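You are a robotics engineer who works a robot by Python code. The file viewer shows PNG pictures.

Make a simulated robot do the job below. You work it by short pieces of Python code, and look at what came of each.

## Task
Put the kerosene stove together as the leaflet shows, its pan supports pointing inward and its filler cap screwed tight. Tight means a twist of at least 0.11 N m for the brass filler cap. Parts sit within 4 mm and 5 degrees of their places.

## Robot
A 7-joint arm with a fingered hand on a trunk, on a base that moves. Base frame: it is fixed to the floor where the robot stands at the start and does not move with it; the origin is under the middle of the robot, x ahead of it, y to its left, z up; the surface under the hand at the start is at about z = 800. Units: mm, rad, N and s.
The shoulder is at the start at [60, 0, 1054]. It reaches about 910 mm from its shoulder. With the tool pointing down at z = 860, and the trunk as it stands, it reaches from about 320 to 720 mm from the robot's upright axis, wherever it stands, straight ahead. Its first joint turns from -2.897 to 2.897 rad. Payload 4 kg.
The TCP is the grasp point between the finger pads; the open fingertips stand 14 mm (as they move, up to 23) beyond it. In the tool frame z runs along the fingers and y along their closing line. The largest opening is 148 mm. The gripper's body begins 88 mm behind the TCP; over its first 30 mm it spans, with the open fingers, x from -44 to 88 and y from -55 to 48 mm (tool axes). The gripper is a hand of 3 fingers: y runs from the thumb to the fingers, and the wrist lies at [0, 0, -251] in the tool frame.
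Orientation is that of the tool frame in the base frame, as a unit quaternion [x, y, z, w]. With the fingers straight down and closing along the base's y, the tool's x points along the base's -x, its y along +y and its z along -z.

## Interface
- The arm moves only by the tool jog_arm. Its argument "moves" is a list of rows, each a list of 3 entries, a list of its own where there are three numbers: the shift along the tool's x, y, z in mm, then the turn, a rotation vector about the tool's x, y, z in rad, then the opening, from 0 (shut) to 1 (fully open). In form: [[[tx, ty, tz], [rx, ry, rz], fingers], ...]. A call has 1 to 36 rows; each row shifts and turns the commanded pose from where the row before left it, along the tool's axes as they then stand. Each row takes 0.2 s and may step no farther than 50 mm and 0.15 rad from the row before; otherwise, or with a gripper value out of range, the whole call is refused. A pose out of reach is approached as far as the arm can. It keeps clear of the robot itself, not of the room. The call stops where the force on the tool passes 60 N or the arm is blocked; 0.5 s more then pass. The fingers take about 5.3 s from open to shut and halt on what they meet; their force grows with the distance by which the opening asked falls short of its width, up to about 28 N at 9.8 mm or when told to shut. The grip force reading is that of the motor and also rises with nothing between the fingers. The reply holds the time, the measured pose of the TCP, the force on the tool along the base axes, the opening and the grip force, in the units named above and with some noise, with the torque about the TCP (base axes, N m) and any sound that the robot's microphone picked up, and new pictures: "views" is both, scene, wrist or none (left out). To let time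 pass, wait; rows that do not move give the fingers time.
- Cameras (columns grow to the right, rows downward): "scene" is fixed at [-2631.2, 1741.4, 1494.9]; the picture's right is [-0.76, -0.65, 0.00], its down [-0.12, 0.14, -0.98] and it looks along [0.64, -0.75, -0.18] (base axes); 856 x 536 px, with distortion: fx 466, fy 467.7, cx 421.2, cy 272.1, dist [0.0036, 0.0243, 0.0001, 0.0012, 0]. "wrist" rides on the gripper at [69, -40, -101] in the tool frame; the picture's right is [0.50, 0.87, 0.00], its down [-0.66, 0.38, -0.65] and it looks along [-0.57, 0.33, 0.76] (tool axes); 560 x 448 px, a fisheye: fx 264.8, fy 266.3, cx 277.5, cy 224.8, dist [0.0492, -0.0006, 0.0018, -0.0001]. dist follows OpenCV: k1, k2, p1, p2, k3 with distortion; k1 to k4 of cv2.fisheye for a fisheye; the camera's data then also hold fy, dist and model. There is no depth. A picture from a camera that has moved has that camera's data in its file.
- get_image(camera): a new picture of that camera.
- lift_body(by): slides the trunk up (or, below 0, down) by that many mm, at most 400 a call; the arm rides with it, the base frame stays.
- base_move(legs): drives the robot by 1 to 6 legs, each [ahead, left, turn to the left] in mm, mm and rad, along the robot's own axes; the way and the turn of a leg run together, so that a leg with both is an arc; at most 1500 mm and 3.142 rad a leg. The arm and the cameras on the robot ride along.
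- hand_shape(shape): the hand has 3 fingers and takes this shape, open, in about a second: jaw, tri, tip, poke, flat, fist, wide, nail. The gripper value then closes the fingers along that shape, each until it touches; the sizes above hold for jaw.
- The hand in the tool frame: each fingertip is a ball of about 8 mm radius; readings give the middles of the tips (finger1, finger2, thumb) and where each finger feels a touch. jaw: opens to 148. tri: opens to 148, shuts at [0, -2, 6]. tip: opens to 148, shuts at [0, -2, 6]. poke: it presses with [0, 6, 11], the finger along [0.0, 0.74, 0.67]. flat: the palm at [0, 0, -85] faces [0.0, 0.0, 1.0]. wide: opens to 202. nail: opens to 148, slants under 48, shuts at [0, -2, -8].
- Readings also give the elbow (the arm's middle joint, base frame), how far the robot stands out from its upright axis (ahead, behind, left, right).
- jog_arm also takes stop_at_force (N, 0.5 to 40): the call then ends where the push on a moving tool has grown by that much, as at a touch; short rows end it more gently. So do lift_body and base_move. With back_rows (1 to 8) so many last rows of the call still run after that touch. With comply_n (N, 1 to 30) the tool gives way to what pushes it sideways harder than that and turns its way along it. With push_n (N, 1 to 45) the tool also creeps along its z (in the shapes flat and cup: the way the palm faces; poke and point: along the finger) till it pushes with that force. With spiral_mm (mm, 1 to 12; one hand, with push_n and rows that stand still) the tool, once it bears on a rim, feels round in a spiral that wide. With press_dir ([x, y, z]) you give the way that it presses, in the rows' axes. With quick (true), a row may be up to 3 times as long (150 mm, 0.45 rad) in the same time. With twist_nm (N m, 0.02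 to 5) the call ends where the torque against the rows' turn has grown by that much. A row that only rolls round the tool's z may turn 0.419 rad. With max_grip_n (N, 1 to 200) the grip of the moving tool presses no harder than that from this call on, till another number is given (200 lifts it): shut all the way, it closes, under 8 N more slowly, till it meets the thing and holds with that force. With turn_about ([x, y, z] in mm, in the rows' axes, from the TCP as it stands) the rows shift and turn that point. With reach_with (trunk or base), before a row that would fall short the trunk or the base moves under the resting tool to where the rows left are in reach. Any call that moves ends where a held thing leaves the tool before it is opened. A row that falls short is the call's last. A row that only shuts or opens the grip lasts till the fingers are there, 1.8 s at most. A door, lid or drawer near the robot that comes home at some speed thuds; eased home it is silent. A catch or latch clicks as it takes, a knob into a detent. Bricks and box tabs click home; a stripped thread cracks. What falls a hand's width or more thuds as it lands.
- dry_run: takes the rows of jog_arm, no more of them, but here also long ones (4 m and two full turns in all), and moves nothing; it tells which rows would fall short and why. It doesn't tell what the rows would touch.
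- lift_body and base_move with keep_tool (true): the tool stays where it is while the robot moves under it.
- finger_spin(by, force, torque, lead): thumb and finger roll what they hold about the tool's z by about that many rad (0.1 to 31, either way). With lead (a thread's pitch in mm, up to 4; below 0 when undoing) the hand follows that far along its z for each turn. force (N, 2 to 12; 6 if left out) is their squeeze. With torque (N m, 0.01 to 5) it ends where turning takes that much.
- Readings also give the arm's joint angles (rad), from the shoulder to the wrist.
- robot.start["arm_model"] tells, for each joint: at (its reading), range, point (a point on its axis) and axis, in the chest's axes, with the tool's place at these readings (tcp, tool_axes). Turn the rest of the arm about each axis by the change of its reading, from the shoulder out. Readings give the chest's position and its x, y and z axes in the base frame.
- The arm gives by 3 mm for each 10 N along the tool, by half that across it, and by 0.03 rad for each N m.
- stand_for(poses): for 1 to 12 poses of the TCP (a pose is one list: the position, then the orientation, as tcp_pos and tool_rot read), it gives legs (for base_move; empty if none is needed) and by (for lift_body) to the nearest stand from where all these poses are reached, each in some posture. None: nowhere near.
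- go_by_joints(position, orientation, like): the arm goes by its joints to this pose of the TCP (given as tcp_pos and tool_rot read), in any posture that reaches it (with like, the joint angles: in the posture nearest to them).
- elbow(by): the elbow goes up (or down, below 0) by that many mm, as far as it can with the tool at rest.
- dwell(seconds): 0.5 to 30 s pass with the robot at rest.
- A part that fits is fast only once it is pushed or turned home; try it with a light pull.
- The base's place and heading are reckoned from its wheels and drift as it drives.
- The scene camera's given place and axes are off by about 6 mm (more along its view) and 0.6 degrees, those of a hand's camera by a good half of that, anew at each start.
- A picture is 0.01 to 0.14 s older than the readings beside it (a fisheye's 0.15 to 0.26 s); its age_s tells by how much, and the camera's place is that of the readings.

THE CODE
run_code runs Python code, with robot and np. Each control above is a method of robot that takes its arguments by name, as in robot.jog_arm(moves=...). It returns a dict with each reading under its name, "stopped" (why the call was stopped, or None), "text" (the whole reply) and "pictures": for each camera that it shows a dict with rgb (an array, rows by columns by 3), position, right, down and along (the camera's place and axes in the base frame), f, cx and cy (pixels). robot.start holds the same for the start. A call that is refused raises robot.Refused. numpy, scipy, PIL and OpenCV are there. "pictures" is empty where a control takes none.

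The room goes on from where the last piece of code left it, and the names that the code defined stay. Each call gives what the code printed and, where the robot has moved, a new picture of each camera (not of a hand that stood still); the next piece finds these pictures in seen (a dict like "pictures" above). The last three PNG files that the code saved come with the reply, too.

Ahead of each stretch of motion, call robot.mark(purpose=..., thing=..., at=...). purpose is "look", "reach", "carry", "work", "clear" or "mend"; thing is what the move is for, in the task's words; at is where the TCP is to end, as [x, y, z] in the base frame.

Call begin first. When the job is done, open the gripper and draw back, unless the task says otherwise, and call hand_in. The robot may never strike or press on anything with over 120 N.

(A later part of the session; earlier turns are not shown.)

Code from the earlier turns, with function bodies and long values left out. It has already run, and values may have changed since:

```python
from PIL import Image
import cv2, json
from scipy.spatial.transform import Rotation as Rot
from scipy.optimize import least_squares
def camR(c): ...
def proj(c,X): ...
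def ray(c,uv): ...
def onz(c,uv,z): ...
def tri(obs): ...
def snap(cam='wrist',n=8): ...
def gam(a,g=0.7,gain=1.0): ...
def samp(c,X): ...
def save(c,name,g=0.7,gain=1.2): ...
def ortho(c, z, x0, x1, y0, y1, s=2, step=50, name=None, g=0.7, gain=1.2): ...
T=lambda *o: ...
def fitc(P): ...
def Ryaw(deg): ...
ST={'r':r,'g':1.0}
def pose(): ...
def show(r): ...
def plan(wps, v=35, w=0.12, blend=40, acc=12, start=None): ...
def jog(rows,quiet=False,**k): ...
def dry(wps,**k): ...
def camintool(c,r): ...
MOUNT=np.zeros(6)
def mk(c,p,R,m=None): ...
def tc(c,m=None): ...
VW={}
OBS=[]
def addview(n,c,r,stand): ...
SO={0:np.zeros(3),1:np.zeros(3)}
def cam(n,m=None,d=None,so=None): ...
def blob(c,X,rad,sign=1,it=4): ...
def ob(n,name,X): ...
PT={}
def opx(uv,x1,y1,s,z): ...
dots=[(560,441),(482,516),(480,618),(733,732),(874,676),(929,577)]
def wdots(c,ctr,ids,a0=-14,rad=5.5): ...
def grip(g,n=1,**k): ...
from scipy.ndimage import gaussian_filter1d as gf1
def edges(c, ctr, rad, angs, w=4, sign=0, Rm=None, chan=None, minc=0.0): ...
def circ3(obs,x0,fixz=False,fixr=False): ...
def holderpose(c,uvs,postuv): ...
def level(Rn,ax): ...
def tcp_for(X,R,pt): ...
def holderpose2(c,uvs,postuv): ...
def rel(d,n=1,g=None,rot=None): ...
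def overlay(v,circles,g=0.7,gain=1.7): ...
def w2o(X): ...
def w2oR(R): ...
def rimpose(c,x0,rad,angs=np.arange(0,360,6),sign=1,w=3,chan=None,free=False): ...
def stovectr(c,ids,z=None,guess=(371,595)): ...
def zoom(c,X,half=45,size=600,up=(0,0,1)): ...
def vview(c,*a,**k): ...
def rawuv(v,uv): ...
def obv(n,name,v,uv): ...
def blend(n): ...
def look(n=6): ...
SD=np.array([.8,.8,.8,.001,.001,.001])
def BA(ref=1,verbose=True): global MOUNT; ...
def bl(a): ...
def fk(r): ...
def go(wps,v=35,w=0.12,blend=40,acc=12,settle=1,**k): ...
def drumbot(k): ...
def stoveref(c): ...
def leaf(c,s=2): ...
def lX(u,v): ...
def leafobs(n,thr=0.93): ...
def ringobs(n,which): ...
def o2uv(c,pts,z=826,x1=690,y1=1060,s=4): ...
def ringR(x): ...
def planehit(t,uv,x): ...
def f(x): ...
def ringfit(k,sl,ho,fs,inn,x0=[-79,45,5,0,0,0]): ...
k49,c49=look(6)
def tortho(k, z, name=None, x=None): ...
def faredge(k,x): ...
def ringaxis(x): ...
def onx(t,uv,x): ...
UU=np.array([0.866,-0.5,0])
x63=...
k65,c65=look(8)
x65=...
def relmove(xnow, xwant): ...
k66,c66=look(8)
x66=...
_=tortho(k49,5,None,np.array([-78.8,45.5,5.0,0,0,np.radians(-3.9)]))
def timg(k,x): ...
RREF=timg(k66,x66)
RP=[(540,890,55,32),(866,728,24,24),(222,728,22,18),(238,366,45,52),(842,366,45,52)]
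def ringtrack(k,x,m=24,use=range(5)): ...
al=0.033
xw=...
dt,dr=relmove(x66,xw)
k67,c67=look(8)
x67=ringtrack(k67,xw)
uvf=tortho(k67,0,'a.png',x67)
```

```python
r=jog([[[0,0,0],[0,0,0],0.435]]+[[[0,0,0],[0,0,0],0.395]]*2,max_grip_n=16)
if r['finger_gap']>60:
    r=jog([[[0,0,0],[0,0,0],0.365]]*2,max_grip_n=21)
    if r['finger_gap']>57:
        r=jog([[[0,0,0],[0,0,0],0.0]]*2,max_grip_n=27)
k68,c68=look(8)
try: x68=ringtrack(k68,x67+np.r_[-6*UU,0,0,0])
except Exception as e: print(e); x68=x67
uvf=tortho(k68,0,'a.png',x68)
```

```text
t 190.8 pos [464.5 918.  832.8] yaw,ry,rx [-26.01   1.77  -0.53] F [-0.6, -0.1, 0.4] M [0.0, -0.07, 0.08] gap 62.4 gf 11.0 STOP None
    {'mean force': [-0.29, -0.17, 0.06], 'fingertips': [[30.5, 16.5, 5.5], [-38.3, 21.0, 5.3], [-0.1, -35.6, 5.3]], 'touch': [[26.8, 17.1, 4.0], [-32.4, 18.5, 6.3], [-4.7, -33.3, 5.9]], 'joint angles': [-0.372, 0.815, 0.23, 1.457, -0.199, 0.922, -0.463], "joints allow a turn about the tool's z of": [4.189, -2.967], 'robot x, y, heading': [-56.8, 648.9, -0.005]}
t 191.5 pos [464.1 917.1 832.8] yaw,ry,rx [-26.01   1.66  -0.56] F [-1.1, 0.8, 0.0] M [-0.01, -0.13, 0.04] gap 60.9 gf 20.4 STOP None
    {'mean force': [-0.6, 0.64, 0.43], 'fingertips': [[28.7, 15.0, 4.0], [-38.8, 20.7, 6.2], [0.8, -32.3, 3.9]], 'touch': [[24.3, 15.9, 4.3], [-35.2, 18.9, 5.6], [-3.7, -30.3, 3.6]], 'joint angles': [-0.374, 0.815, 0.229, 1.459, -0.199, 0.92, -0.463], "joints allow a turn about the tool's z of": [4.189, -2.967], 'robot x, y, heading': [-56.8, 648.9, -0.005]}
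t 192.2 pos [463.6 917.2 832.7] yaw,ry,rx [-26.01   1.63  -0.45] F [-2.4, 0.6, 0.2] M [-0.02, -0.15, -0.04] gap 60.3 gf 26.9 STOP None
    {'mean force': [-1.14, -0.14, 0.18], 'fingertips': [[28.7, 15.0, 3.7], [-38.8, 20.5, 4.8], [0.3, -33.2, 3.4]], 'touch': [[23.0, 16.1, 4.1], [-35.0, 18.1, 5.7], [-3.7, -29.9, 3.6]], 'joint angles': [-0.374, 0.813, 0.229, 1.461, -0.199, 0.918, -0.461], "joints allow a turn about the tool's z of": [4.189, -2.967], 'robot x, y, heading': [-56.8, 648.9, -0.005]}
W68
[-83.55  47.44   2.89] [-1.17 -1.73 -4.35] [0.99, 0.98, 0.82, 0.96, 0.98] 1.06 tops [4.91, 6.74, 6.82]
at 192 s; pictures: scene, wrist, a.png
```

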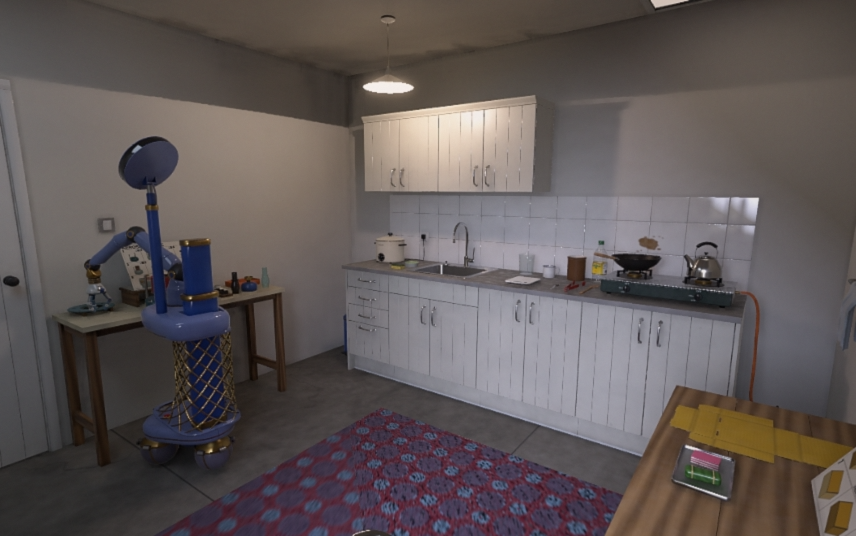

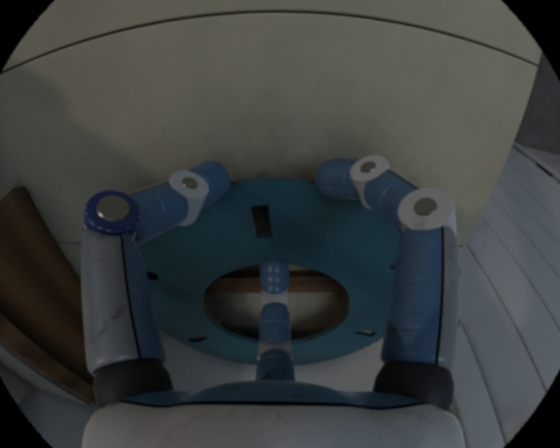

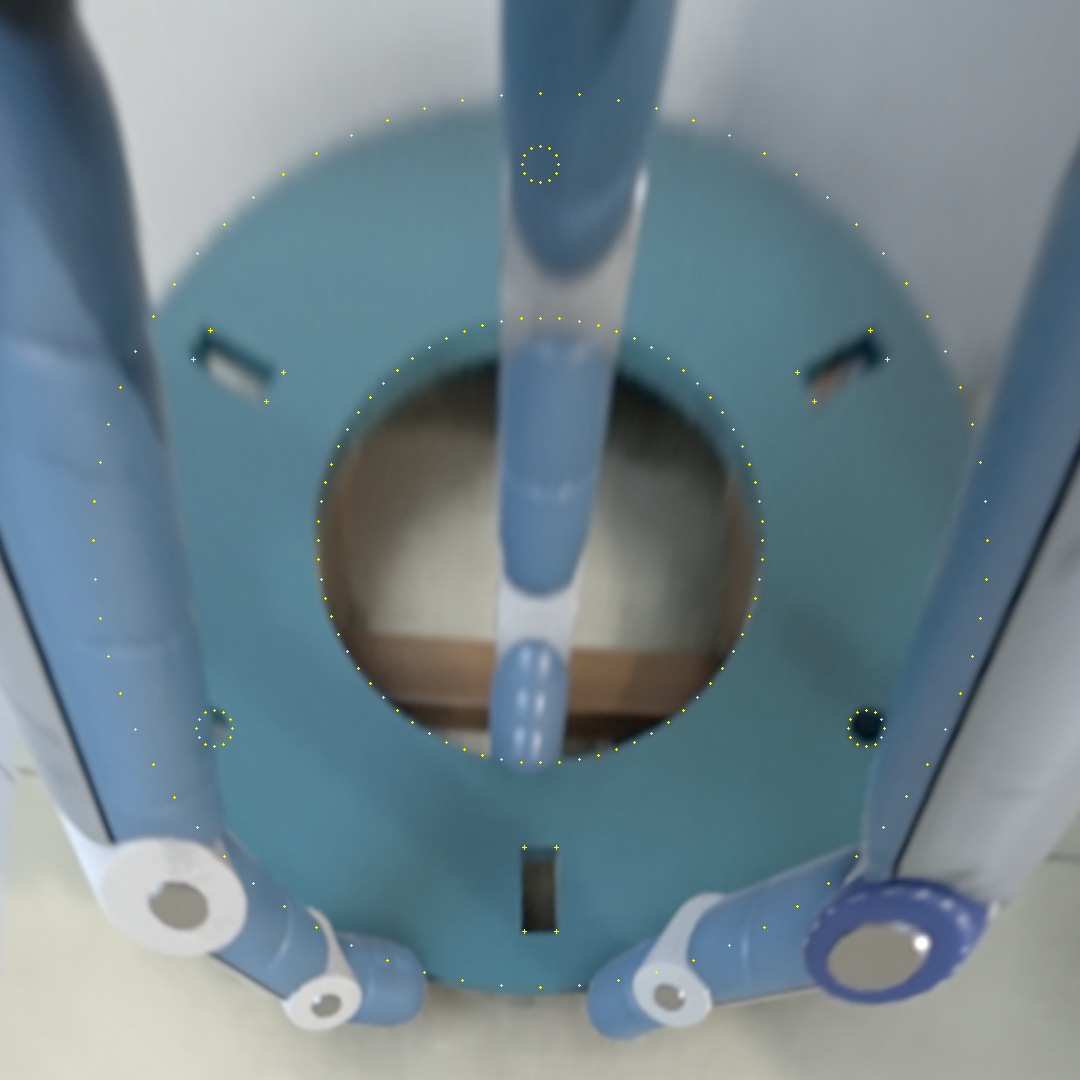

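```python
import inspect
print(pose()); print(ST['r']['text'])
```

```text
(array([463.6, 917.2, 832.7]), Rotation.from_matrix(array([[-0.9 ,  0.44, -0.03],
                            [ 0.44,  0.9 , -0.01],
                            [ 0.02, -0.02, -1.  ]])))
t: 192.2
tcp_pos: [463.6, 917.2, 832.7]
tool_rot: [0.225, 0.974, -0.007, -0.013]
force: [-2.4, 0.6, 0.2]
mean force: [-1.14, -0.14, 0.18]
ft_torque: [-0.02, -0.15, -0.04]
finger_gap: 60.3
grip_force: 26.9
shape: jaw
fingertips: [[28.7, 15.0, 3.7], [-38.8, 20.5, 4.8], [0.3, -33.2, 3.4]]
touch: [[23.0, 16.1, 4.1], [-35.0, 18.1, 5.7], [-3.7, -29.9, 3.6]]
joint angles: [-0.374, 0.813, 0.229, 1.461, -0.199, 0.918, -0.461]
elbow: [247.1, 759.0, 1259.7]
joints allow a turn about the tool's z of: [4.189, -2.967]
trunk travel left (down, up): [-489.0, 101.0]
robot x, y, heading: [-56.8, 648.9, -0.005]
stands out: [598.0, 309.0, 342.0, 315.0]
chest position: [-56.8, 652.2, 1053.7]
chest axes: [[1.0, -0.002, 0.0001], [0.002, 1.0, -0.0002], [-0.0001, 0.0002, 1.0]]
at 192 s; pictures: none, as the robot has not moved
```

```python
robot.mark(purpose='carry',thing='top ring',at=[317,674,1006])
rows=rel([0,0,6],4)+rel([-2,0,8],4)+rel([0,0,0],3)
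r=jog(rows); print(r['text'])
k,c=look(); x69=ringtrack(k,x68,use=(0,1,3,4)); print(faredge(k,x69)); tortho(k,0,'a.png',x69)
```

```text
t 194.9 pos [462.  916.6 845.2] yaw,ry,rx [-25.9    2.33  -0.41] F [0.3, -1.1, -3.0] M [0.0, 0.26, 0.01] gap 59.9 gf 27.3 STOP None
    {'mean force': [-0.09, 0.09, -2.83], 'fingertips': [[26.7, 17.8, 4.2], [-39.6, 22.2, 5.9], [-0.3, -32.3, 4.8]], 'touch': [[21.4, 17.4, 5.2], [-36.3, 19.5, 6.2], [-4.1, -27.8, 3.7]], 'joint angles': [-0.367, 0.796, 0.237, 1.452, -0.19, 0.956, -0.468], "joints allow a turn about the tool's z of": [4.189, -2.967], 'robot x, y, heading': [-56.8, 648.9, -0.005]}
t: 194.9
tcp_pos: [462.0, 916.6, 845.2]
tool_rot: [0.224, 0.974, -0.008, -0.019]
force: [0.3, -1.1, -3.0]
mean force: [-0.09, 0.09, -2.83]
ft_torque: [0.0, 0.26, 0.01]
finger_gap: 59.9
grip_force: 27.3
shape: jaw
fingertips: [[26.7, 17.8, 4.2], [-39.6, 22.2, 5.9], [-0.3, -32.3, 4.8]]
touch: [[21.4, 17.4, 5.2], [-36.3, 19.5, 6.2], [-4.1, -27.8, 3.7]]
joint angles: [-0.367, 0.796, 0.237, 1.452, -0.19, 0.956, -0.468]
elbow: [247.4, 752.2, 1265.8]
joints allow a turn about the tool's z of: [4.189, -2.967]
trunk travel left (down, up): [-489.0, 101.0]
robot x, y, heading: [-56.8, 648.9, -0.005]
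stands out: [598.0, 309.0, 342.0, 315.0]
chest position: [-56.4, 652.3, 1053.7]
chest axes: [[1.0, -0.0021, -0.0003], [0.0021, 1.0, -0.0002], [0.0003, 0.0002, 1.0]]
W69
[-83.55  47.36   2.9 ] [-2.29  0.22 -3.68] [0.93, 0.98, -0.08, 0.37] 0.0 tops [3.89, 3.59, 6.04]
104.96
at 195 s; pictures: scene, wrist, a.png
```

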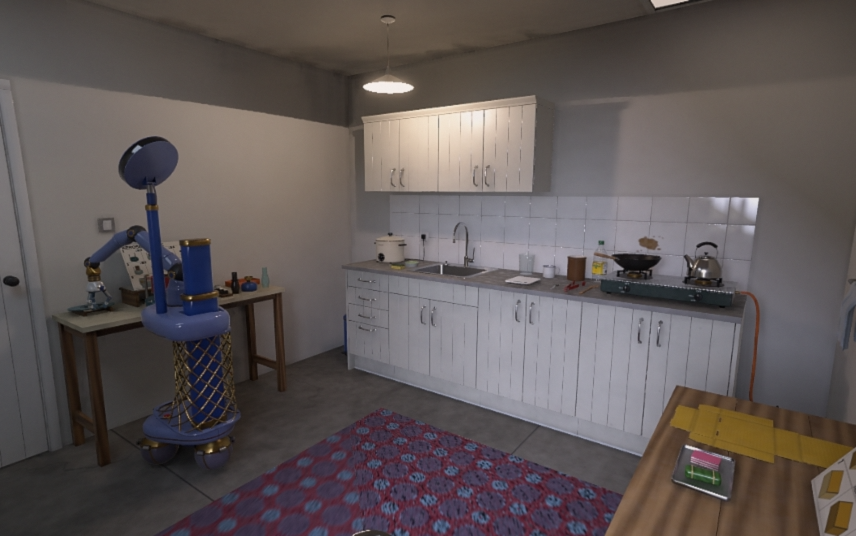

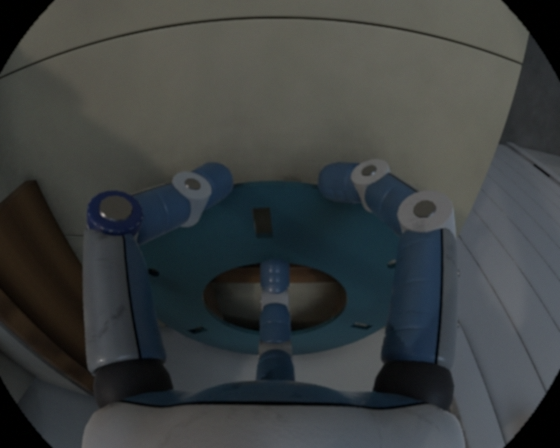

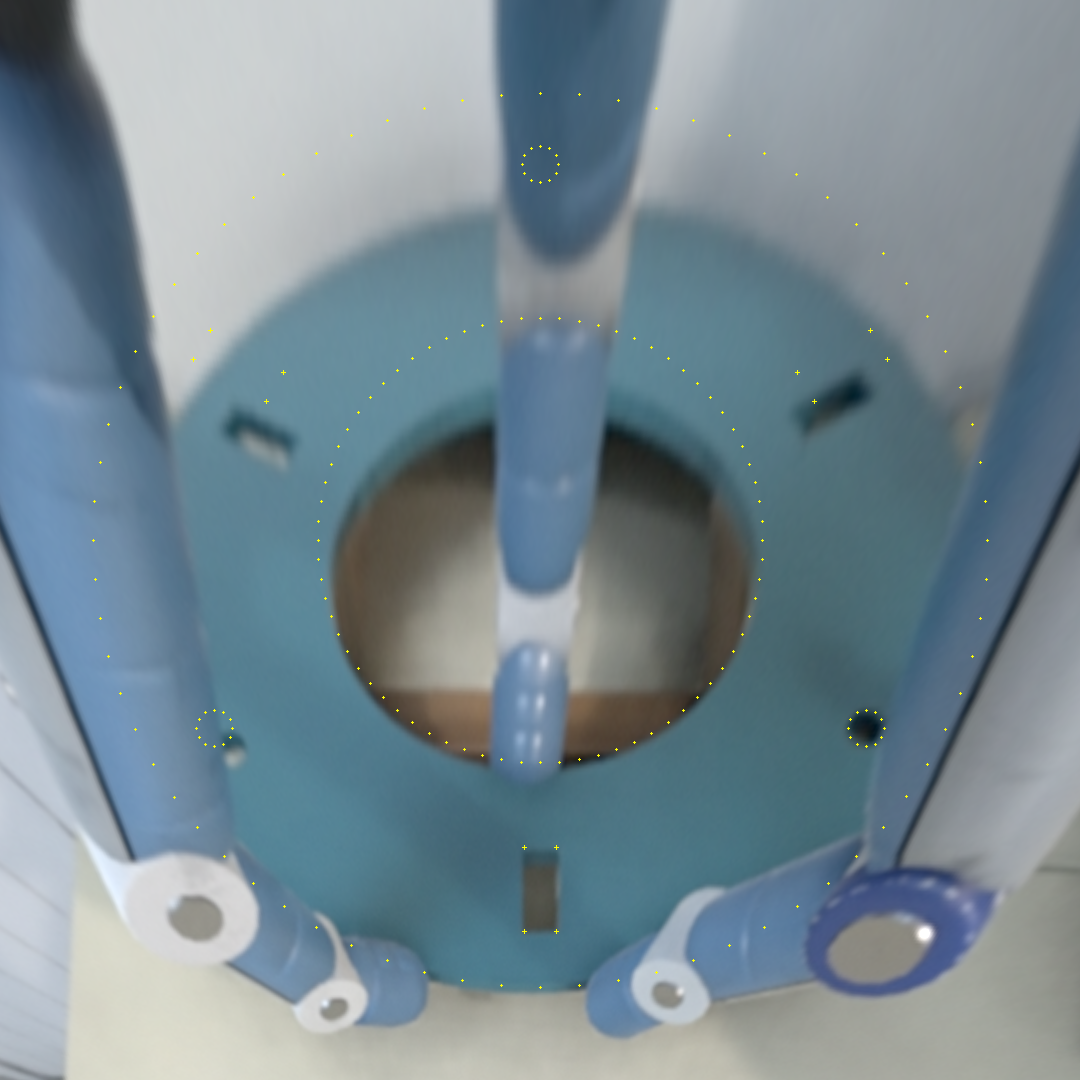

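```python
print(RP)
f=tortho('W69',0,None,x69)
t=tc(VW['W69']['c'])
U=f([(541,892),(866,729),(230,750),(260,440),(833,405)])
Q=np.array([[87.2,0,0],[47,-81.4,0],[47,81.4,0],[-43.6,75.5,0],[-43.6,-75.5,0]])
s=least_squares(lambda x:(proj(t,x[:3]+ringR(x).apply(Q))-U).ravel(),x68); print(s.x[:3],np.degrees(s.x[3:]),s.fun)
x69=ringtrack('W69',s.x,use=(0,1,3,4)); print(faredge('W69',x69)); tortho('W69',0,'a.png',x69)
p,R=pose()
for q in ([0,0,0],[-60,0,0],[-111,0,0],[0,80,0],[0,-80,0]): print(q,p+R.apply(x69[:3]+ringR(x69).apply(q)))
```

```text
[(540, 890, 55, 32), (866, 728, 24, 24), (222, 728, 22, 18), (238, 366, 45, 52), (842, 366, 45, 52)]
[-84.13  46.86   8.08] [ 0.72  1.59 -3.42] [ 0.06  0.29 -0.43 -0.28  0.26 -0.43 -0.66  0.36  0.77  0.08]
[-84.31  47.08   8.25] [ 0.94  1.9  -3.21] [0.93, 0.98, 0.97, 0.9] 0.7 tops [6.2, 4.2, 4.43]
113.48
[0, 0, 0] [558.   922.05 833.  ]
[-60, 0, 0] [617.33 929.65 828.33]
[-111, 0, 0] [667.76 936.11 824.35]
[0, 80, 0] [ 547.84 1001.4   833.12]
[0, -80, 0] [568.15 842.7  832.88]
at 195 s; pictures: a.png
```

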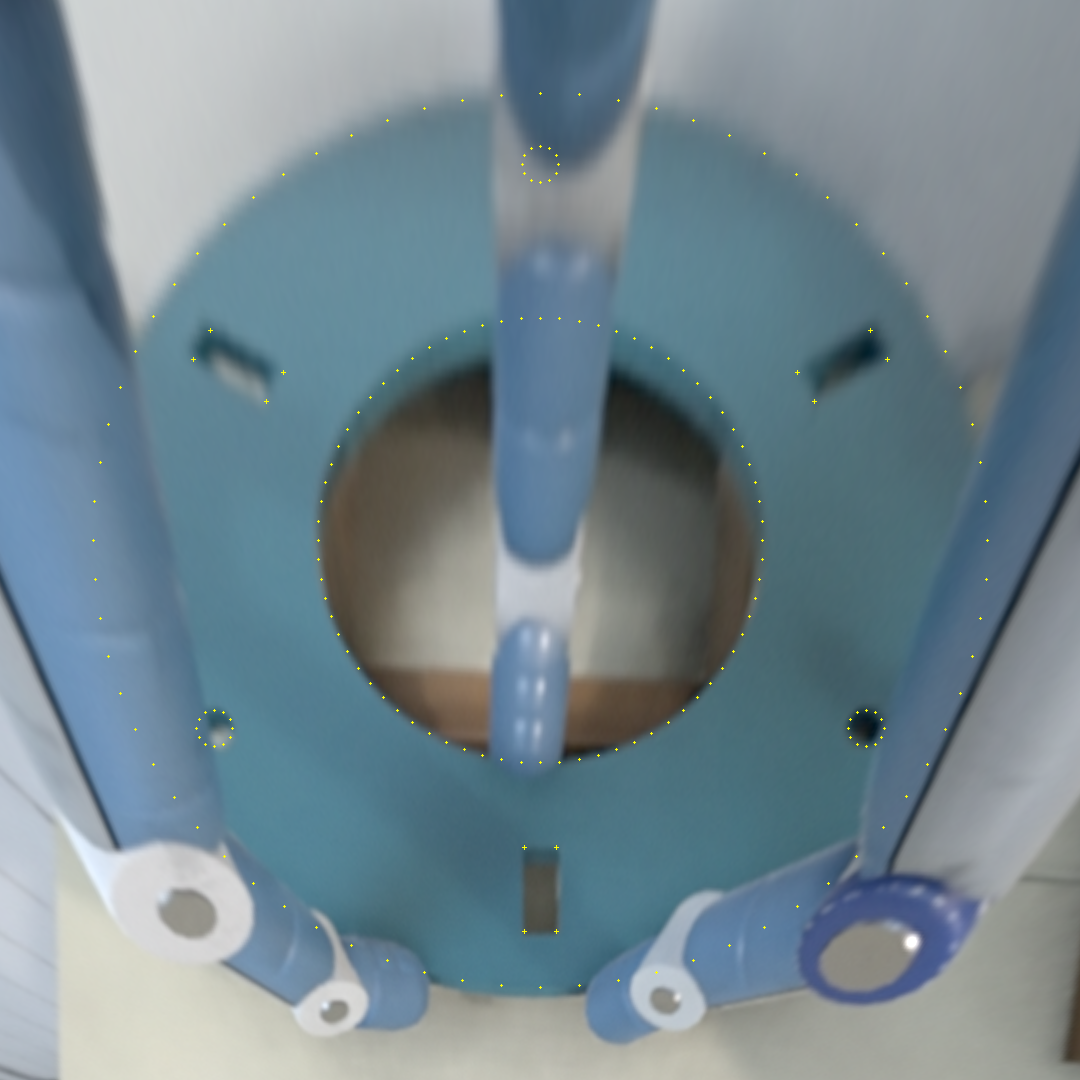

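```python
p,R=pose()
ax=R.apply(ringaxis(x69)); w=np.cross(ax,[0,0,-1]); print(np.degrees(w))
r=jog(rel([-1,0,1],6,rot=w)+rel([0,0,0],3))
k,c=look(); x70=ringtrack(k,x69,m=40,use=(0,1,3,4)); print(faredge(k,x70))
r=robot.dwell(seconds=2); ST['r']=r; show(r)
k,c=look(); x71=ringtrack(k,x70,m=40,use=(0,1,3,4)); print(faredge(k,x71)); tortho(k,0,'a.png',x71)
p,R=pose()
for q in ([0,0,0],[-60,0,0],[-111,0,0],[0,80,0],[0,-80,0]): print(q,p+R.apply(x71[:3]+ringR(x71).apply(q)))
```

```text
[ 0.48 -4.44  0.  ]
t 197.2 pos [461.6 918.7 847.2] yaw,ry,rx [-25.91  -1.62  -0.14] F [0.7, 0.7, -3.1] M [-0.04, 0.25, -0.01] gap 59.9 gf 27.2 STOP None
    {'mean force': [-0.05, 0.22, -2.91], 'fingertips': [[26.7, 17.8, 4.2], [-39.9, 23.1, 5.9], [-0.3, -32.3, 4.8]], 'touch': [[23.1, 17.9, 5.4], [-36.1, 21.1, 5.7], [-3.8, -27.7, 3.8]], 'joint angles': [-0.389, 0.747, 0.218, 1.536, -0.218, 0.857, -0.429], "joints allow a turn about the tool's z of": [4.189, -3.142], 'robot x, y, heading': [-56.8, 648.9, -0.005]}
W70
[-83.72  47.88   8.45] [ 1.3   1.88 -3.7 ] [0.88, 0.95, 0.98, 0.95] 0.37 tops [6.23, 4.24, 4.11]
112.93
t 199.2 pos [461.6 918.7 847.2] yaw,ry,rx [-25.91  -1.62  -0.14] F [-0.1, 0.9, -3.6] M [-0.04, 0.3, -0.01] gap 59.1 gf 27.4 STOP None
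    {'mean force': [-0.11, 0.03, -2.97], 'fingertips': [[27.5, 16.2, 5.0], [-39.0, 22.5, 6.0], [-0.3, -32.3, 4.8]], 'touch': [[22.4, 17.3, 4.6], [-34.6, 22.1, 5.5], [-4.0, -28.5, 3.8]], 'joint angles': [-0.389, 0.747, 0.216, 1.536, -0.218, 0.857, -0.429], 'robot x, y, heading': [-56.8, 648.9, -0.005]}
W71
[-82.46  49.08   8.23] [ 1.22  1.86 -4.64] [0.88, 0.94, 0.98, 0.97] 0.29 tops [6.08, 4.11, 4.06]
112.68
[0, 0, 0] [557.41 926.81 841.64]
[-60, 0, 0] [616.71 935.91 840.97]
[-111, 0, 0] [667.12 943.65 840.39]
[0, 80, 0] [ 545.26 1005.88  841.06]
[0, -80, 0] [569.56 847.74 842.23]
at 199 s; pictures: scene, wrist, a.png
```

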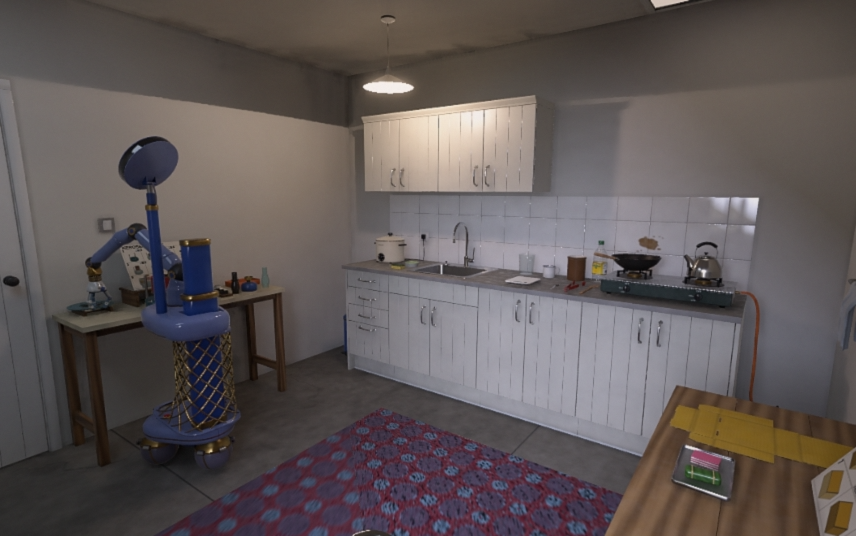

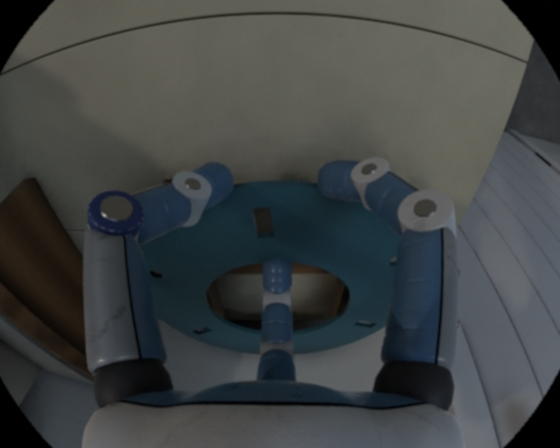

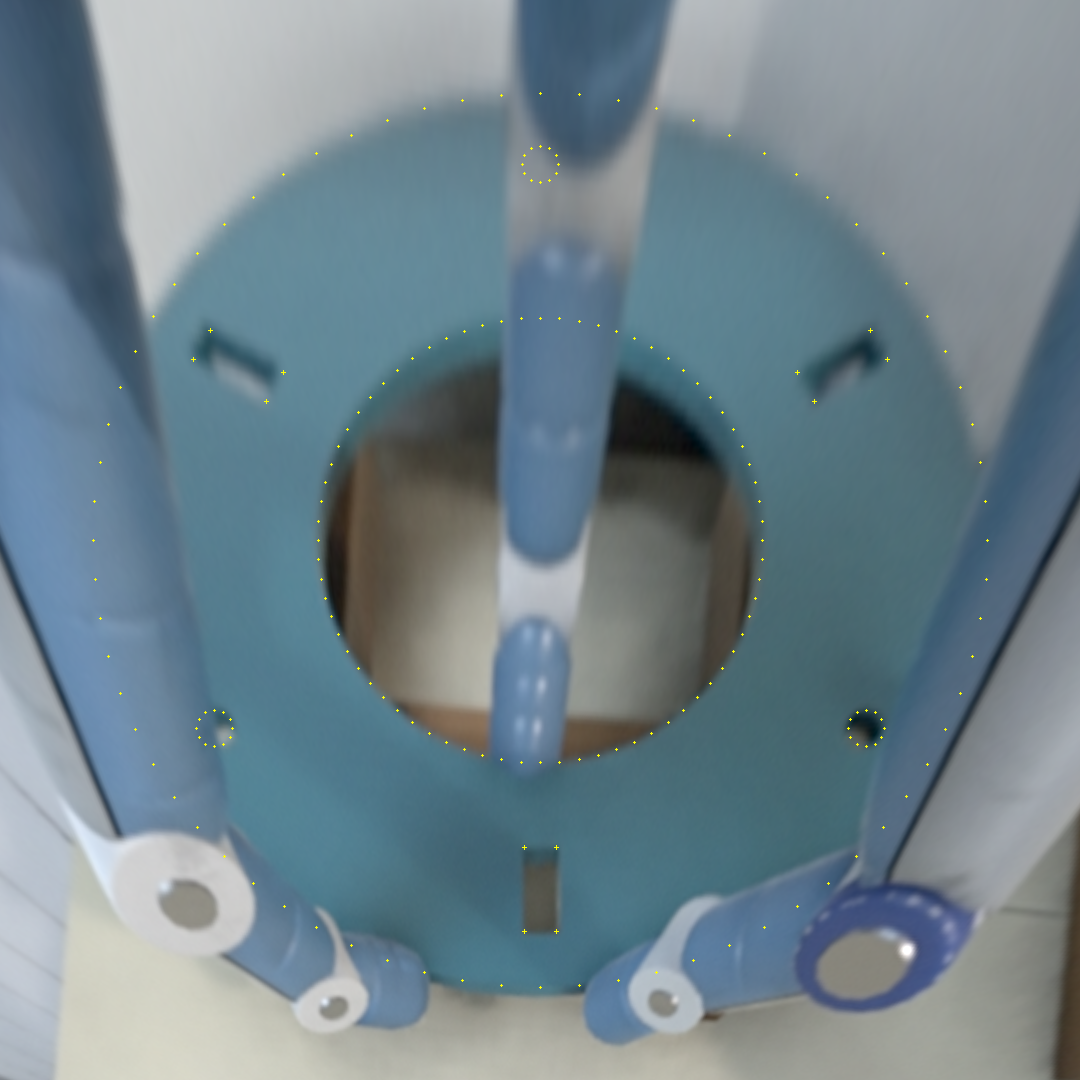

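```python
def ringW(deg): return Rot.from_euler('z',deg,degrees=True)*Rot.from_euler('x',180,degrees=True)
def tcp_ring(C,deg,x):
    R=ringW(deg)*ringR(x).inv(); return np.array(C,float)-R.apply(x[:3]),R
p,R=pose(); d=(R*ringR(x71)).apply([1,0,0]); a0=np.degrees(np.arctan2(d[1],d[0]))%360; print(a0)
wps=[(*tcp_ring(C,a,x71),None) for C,a in [((525,918,925),a0-6),((450,865,1040),a0-22),((385,710,1045),a0-50),((368.9,595.5,1028),123.5)]]
for w_ in wps: print(w_[0])
print(dry(wps))
print(len(plan(wps,20,0.08,40,4)))
```

```text
188.72952407272064
[428.81 919.92 929.52]
[ 358.07  893.36 1044.52]
[ 317.14  778.2  1049.52]
[ 321.34  679.13 1032.52]
every row is in reach
fingertips at the last pose, as now bent (base frame): [[335.0, 705.0, 1025.0], [340.0, 638.0, 1026.0], [286.0, 678.0, 1025.0]]
None
27
at 199 s; pictures: scene, wrist
```

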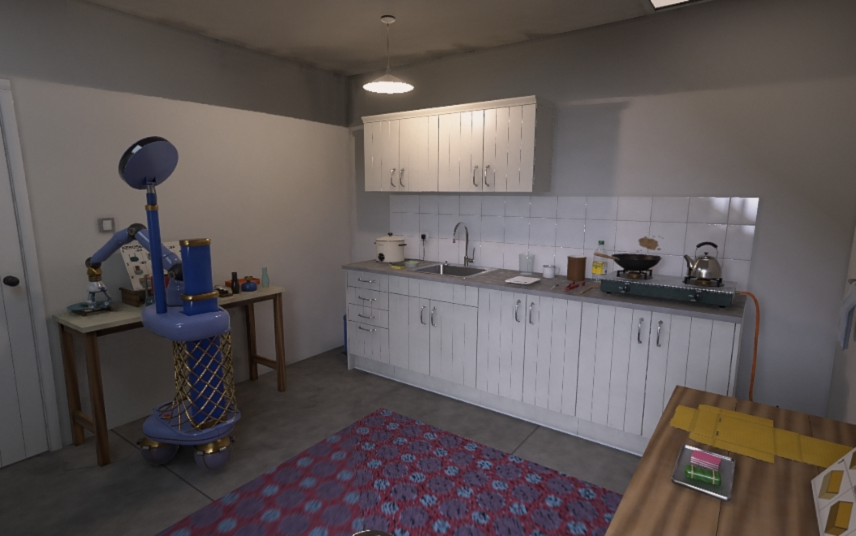

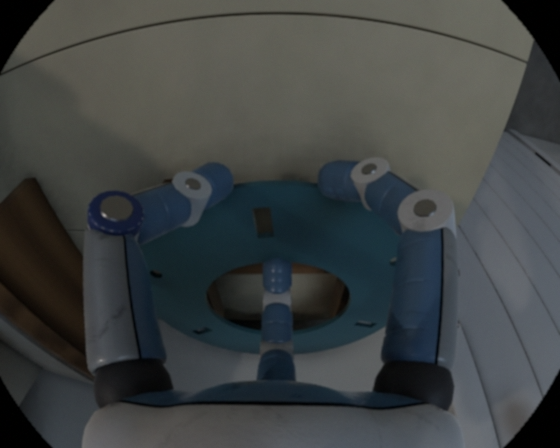

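```python
r=go(wps,v=20,w=0.08,blend=40,acc=4,settle=3)
k,c=look(); x72=ringtrack(k,x71,m=40,use=(0,1,3,4)); print(faredge(k,x72)); tortho(k,0,'a.png',x72)
Image.fromarray(cv2.resize(gam(VW[k]['c']['rgb'],0.7,2.0),None,fx=2,fy=2,interpolation=cv2.INTER_CUBIC)).save('b.png')
```

```text
t 205.7 pos [ 316.5  678.3 1031.6] yaw,ry,rx [-91.32  -2.17  -1.4 ] F [0.5, -0.8, -2.8] M [0.27, 0.16, 0.01] gap 59.0 gf 26.9 STOP None
    {'mean force': [0.14, 0.07, -3.2], 'fingertips': [[28.1, 17.1, 5.3], [-39.0, 22.5, 6.0], [0.4, -31.4, 4.0]], 'touch': [[22.5, 17.8, 5.1], [-35.2, 22.2, 6.0], [-4.0, -27.9, 4.1]], 'joint angles': [-0.178, -0.105, -0.061, 2.135, -0.042, 1.077, 0.155], "joints allow a turn about the tool's z of": [2.793, -3.142], 'robot x, y, heading': [-56.8, 648.9, -0.005]}
W72
[-82.27  48.51   8.24] [ 1.28  2.24 -4.52] [0.94, 0.56, 0.89, 0.87] 0.0 tops [5.74, 3.36, 3.5]
112.55
at 206 s; pictures: scene, wrist, a.png, b.png
```

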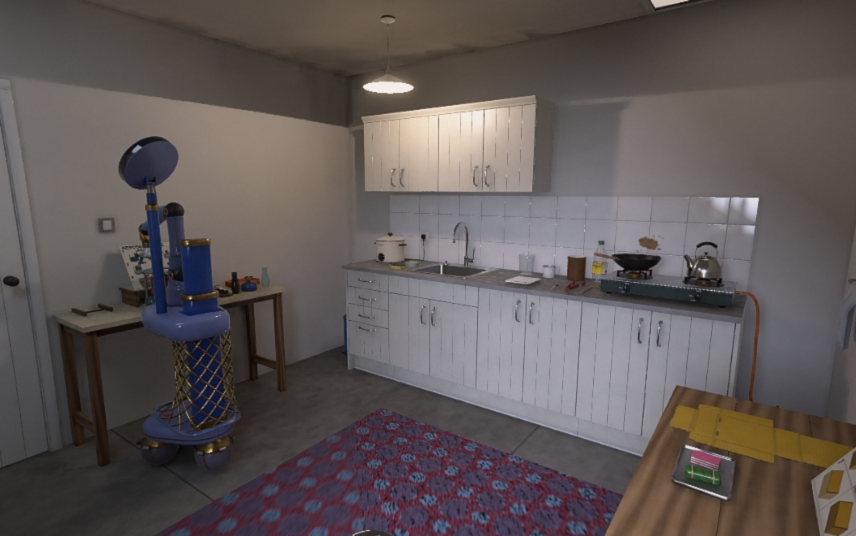

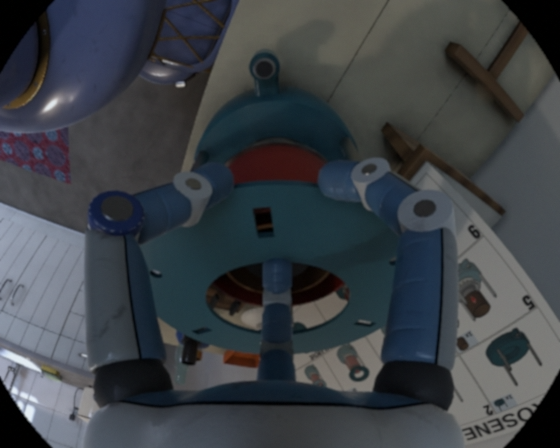

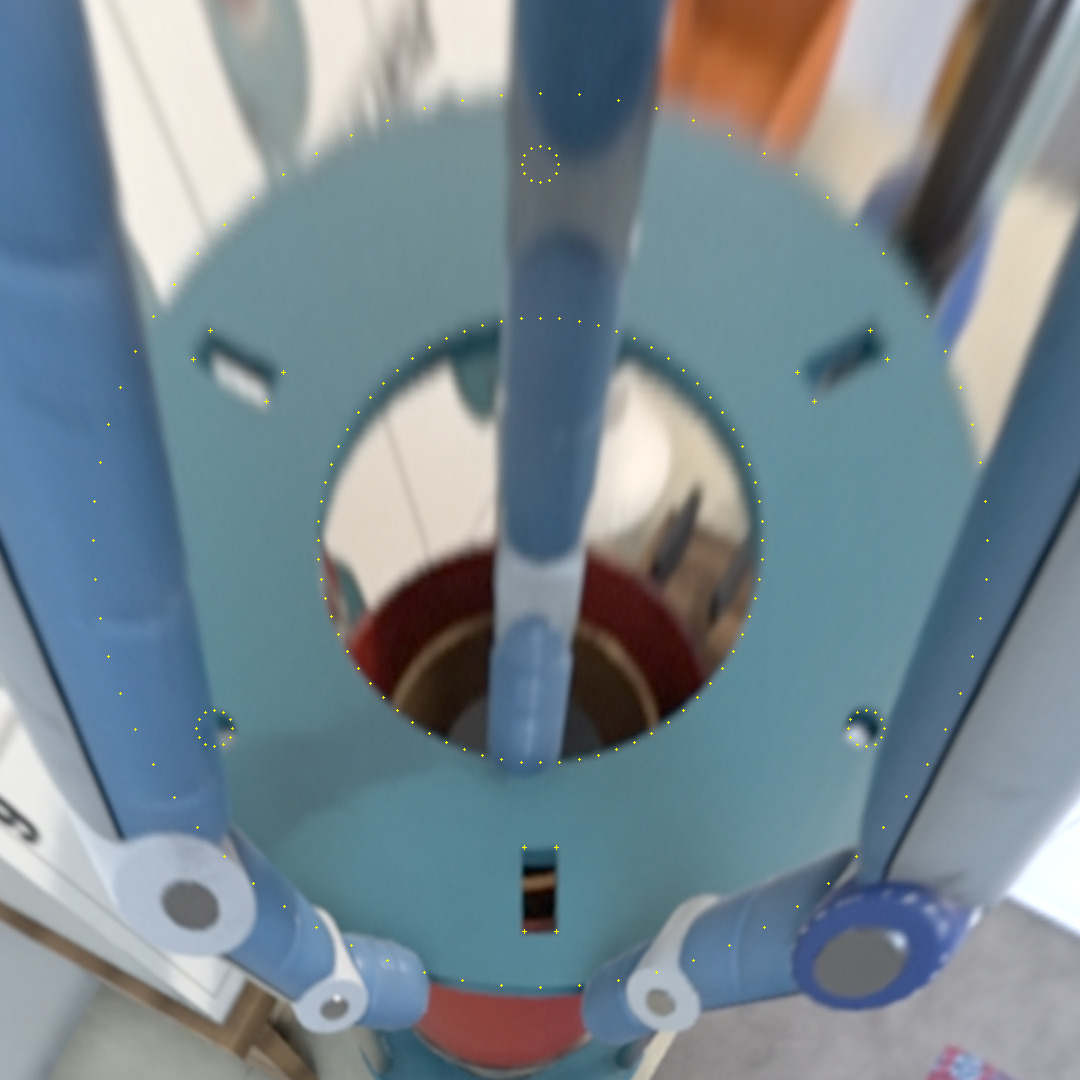

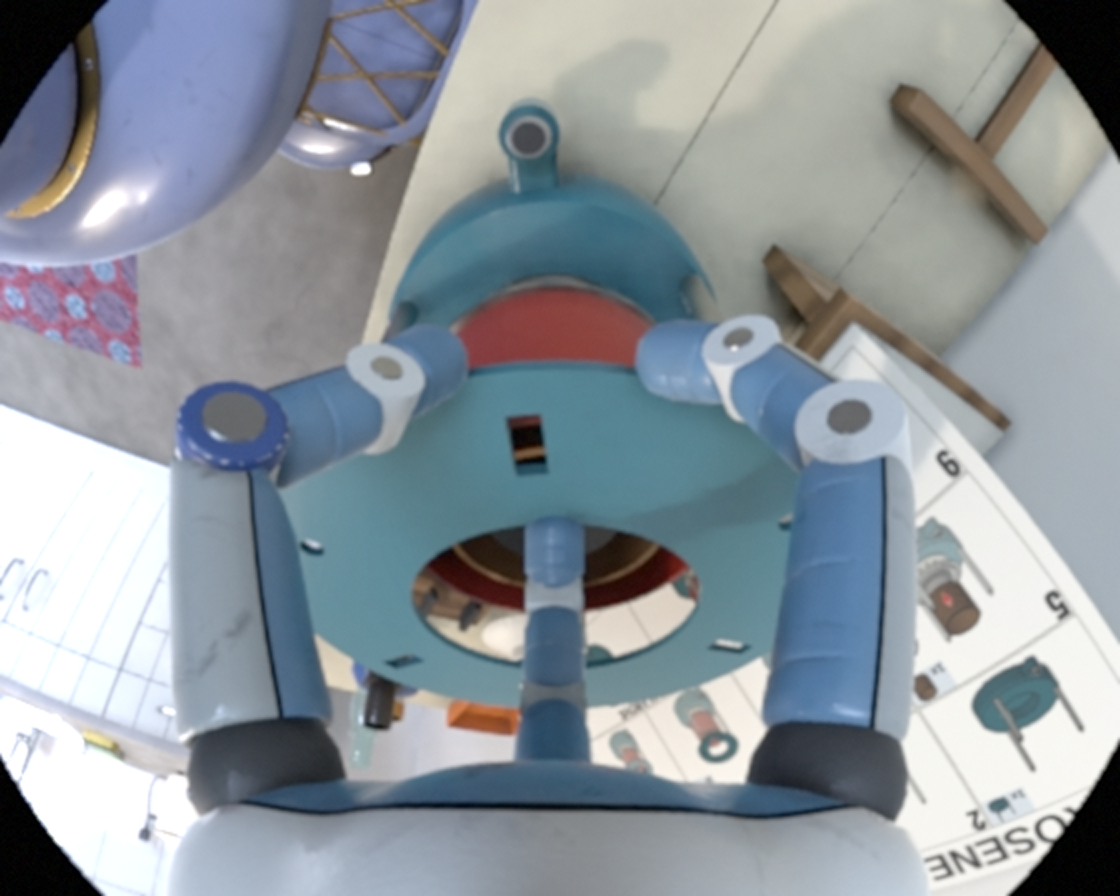

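```python
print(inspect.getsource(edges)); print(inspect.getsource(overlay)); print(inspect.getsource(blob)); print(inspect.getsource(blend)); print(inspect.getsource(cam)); print(SO, MOUNT)
c=cam('W72'); t=tc(VW['W72']['c'])
def ringworld(k,x):
    c=cam(k); t=tc(VW[k]['c']); 
    # tool-frame point -> camera coords -> world
    return lambda Q: (((x[:3]+ringR(x).apply(Q))-t['p'])@t['R'].T)@c['R']+c['p'] if np.allclose(proj(c,(((x[:3])-t['p'])@t['R'].T)@c['R']+c['p']),proj(t,x[:3]),atol=0.01) else (((x[:3]+ringR(x).apply(Q))-t['p'])@t['R'])@c['R'].T+c['p']
HQ=np.array([[0,0,0],[47,-81.4,0],[47,81.4,0],[-94,0,0]])
for x in (x71,x72): print(ringworld('W72',x)(HQ))
img=cv2.resize(gam(VW['W72']['c']['rgb'],0.7,2.0),None,fx=4,fy=4,interpolation=cv2.INTER_CUBIC)
def dots(img,c,ctr,rad,n=60,col=(255,255,0),s=4):
    for th in np.linspace(0,2*np.pi,n,endpoint=False):
        u=proj(c,np.array(ctr)+rad*np.array([np.cos(th),np.sin(th),0])); cv2.circle(img,(int(round((u[0]+.5)*s-.5)),int(round((u[1]+.5)*s-.5))),1,col,-1)
dots(img,c,[369.5,595,989],67.5);dots(img,c,[369.5,595,984],47.7,col=(0,255,0));dots(img,c,[293.8,708.8,867.3],11,16);dots(img,c,[293.8,708.8,867.3],0,1)
for q in ([275.2,589.6],[410.8,679.8]):
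    for z in range(856,1010,10): dots(img,c,[*q,z],0,1,col=(255,0,255))
Image.fromarray(img[150:1400,600:1640]).save('a.png')
```

```text
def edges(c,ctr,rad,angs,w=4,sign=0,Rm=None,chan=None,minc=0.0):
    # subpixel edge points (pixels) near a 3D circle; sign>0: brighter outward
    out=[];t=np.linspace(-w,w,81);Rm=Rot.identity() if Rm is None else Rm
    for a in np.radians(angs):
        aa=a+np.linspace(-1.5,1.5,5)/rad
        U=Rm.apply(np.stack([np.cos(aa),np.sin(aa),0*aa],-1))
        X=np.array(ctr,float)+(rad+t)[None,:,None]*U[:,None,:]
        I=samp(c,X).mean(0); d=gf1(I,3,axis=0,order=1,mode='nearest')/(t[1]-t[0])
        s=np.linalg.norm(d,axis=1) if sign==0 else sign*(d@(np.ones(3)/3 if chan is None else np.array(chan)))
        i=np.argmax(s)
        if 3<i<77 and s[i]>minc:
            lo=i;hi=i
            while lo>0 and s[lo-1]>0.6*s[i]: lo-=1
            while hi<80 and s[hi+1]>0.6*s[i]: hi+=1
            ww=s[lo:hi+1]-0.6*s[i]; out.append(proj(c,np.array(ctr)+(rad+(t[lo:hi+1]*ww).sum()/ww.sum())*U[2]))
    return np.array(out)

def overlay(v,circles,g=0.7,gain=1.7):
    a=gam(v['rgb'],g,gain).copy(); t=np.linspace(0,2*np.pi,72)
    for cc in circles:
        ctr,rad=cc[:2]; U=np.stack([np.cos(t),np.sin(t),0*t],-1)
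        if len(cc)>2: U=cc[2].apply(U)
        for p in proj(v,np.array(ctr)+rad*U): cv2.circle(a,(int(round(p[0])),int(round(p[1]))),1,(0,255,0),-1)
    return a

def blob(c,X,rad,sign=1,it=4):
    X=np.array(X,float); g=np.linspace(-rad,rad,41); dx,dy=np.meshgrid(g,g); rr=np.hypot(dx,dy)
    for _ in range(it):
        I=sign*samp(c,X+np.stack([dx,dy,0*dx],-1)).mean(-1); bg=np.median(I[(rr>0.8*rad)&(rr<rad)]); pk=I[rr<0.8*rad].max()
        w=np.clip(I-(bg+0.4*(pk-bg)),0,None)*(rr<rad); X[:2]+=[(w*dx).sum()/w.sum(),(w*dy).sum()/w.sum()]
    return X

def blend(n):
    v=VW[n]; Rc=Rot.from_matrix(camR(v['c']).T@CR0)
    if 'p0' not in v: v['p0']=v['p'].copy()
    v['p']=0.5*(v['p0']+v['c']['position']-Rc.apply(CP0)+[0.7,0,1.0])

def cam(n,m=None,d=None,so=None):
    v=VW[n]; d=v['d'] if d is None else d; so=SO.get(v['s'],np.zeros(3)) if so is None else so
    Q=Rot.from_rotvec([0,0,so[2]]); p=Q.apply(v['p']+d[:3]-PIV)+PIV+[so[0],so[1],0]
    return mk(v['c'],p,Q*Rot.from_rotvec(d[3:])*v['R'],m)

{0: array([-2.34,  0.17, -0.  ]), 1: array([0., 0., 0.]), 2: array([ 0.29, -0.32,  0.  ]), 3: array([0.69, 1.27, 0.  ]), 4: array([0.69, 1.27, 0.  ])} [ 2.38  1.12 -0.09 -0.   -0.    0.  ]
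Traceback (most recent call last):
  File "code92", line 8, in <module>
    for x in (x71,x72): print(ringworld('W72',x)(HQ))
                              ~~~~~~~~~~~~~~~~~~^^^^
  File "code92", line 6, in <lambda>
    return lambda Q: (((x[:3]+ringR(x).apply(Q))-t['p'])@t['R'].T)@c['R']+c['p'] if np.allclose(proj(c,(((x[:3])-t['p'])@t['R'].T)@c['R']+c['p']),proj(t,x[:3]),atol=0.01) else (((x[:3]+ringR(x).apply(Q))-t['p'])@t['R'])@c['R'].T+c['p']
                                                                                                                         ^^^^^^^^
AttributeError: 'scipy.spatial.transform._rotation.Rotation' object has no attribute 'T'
at 206 s; pictures: none, as the robot has not moved
```

```python
def ringworld(k,x):
    c=cam(k); return lambda Q: c['p']+c['R'].apply(x[:3]+ringR(x).apply(Q))
HQ=np.array([[0,0,0],[47,-81.4,0],[47,81.4,0],[-94,0,0]])
print(c['p'],VW['W72']['p0'],VW['W72']['p'])
for x in (x71,x72): print(ringworld('W72',x)(HQ))
img=cv2.resize(gam(VW['W72']['c']['rgb'],0.7,2.0),None,fx=4,fy=4,interpolation=cv2.INTER_CUBIC)
def dots(img,c,ctr,rad,n=60,col=(255,255,0),s=4):
    for th in np.linspace(0,2*np.pi,n,endpoint=False):
        u=proj(c,np.array(ctr)+rad*np.array([np.cos(th),np.sin(th),0])); cv2.circle(img,(int(round((u[0]+.5)*s-.5)),int(round((u[1]+.5)*s-.5))),1,col,-1)
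dots(img,c,[369.5,595,989],67.5);dots(img,c,[369.5,595,984],47.7,col=(0,255,0));dots(img,c,[293.8,708.8,867.3],11,16);dots(img,c,[293.8,708.8,867.3],0,1)
for q in ([275.2,589.6],[410.8,679.8]):
    for z in range(856,1010,10): dots(img,c,[*q,z],0,1,col=(255,0,255))
Image.fromarray(img[150:1400,600:1640]).save('a.png')
```

```text
[ 317.61  679.45 1031.33] [ 316.5  678.3 1031.6] [ 316.92  678.17 1031.33]
[[ 365.09  595.76 1026.99]
 [ 271.27  590.21 1025.43]
 [ 407.17  679.8  1028.26]
 [ 416.82  517.28 1027.26]]
[[ 364.53  595.96 1026.95]
 [ 270.7   590.61 1025.46]
 [ 406.78  679.9  1028.75]
 [ 416.1   517.37 1026.65]]
at 206 s; pictures: a.png
```

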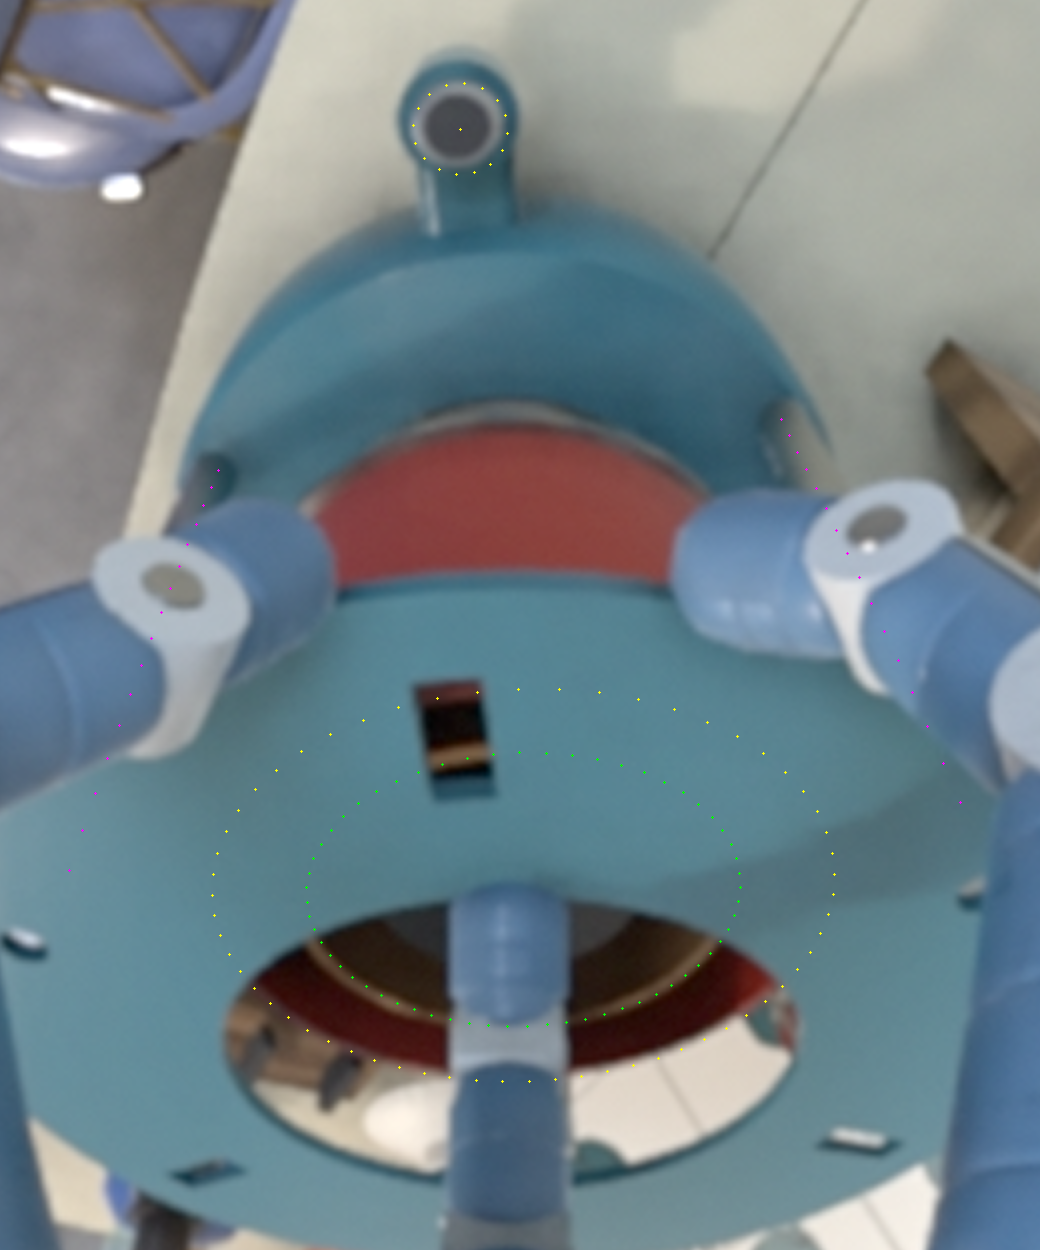

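```python
def pnp(n,extra=None):
    O=[(k,uv) for m,k,uv in OBS if m==n and k in PT]; X=np.array([PT[k] for k,uv in O]); U=np.array([uv for k,uv in O])
    def f(x):
        c=cam(n,None,x*SD); e=[x,((proj(c,X)-U)/0.3).ravel()]
        if extra: e.append(extra(c))
        return np.concatenate(e)
    s=least_squares(f,np.zeros(6),loss='soft_l1',f_scale=2.5); VW[n]['d']=s.x*SD
    print('d',VW[n]['d'][:3],np.degrees(VW[n]['d'][3:]),'n',len(O),'rms',np.sqrt(((proj(cam(n),X)-U)**2).mean()).round(2)); return cam(n)
print(SD, leafobs('W72',0.88))
c=cam('W72'); N=blob(c,PT['neck'],10.5,-1); print(N,PT['neck'])
E=edges(c,N,8.2,np.arange(0,360,20),w=2.5,sign=1); P=np.array([onz(c,e,867.3) for e in E]); print(P.mean(0),np.linalg.norm(P-P.mean(0),axis=1).mean())
OBS.append(('W72','neck',proj(c,P.mean(0))))
c=pnp('W72')
for x in (x71,x72): print(ringworld('W72',x)(HQ))
# outer tube rim ridge
def ridge(c,ctr,rad,angs,w=5):
    out=[];t=np.linspace(-w,w,81)
    for a in np.radians(angs):
        U=np.array([np.cos(a),np.sin(a),0]); I=gf1(samp(c,(np.array(ctr)+(rad+t)[:,None]*U)[None])[0][:,1].astype(float),3); i=I.argmax(); ww=np.clip(I-(I.max()*0.7+I.min()*0.3),0,None); out.append((t*ww).sum()/ww.sum())
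    return np.array(out)
A=np.r_[124:136:3,238:282:6,322:368:6]; print(np.c_[A,ridge(c,[369.5,595,984],47.7,A)].T)
```

```text
[0.8 0.8 0.8 0.  0.  0. ] [0, 1, 2, 7, 22]
[293.88 708.36 867.25] [293.77 708.81 867.25]
[293.34 708.7  867.3 ] 7.642484471710099
d [ 0.3  -0.08 -0.09] [ 0.   -0.01 -0.03] n 6 rms 0.16
[[ 365.35  595.66 1026.9 ]
 [ 271.53  590.15 1025.33]
 [ 407.47  679.68 1028.19]
 [ 417.04  517.15 1027.18]]
[[ 364.79  595.86 1026.87]
 [ 270.95  590.56 1025.36]
 [ 407.08  679.78 1028.68]
 [ 416.32  517.25 1026.57]]
[[124.   127.   130.   133.   238.   244.   250.   256.   262.   268.
  274.   280.   322.   328.   334.   340.   346.   352.   358.   364.  ]
 [  4.15   0.55   0.85   0.96   1.64   1.24   0.94   0.87   0.95   0.49
   -0.5    3.45  -1.25  -1.15  -1.42  -1.65  -1.63  -1.61  -2.09  -2.08]]
at 206 s; pictures: none, as the robot has not moved
```

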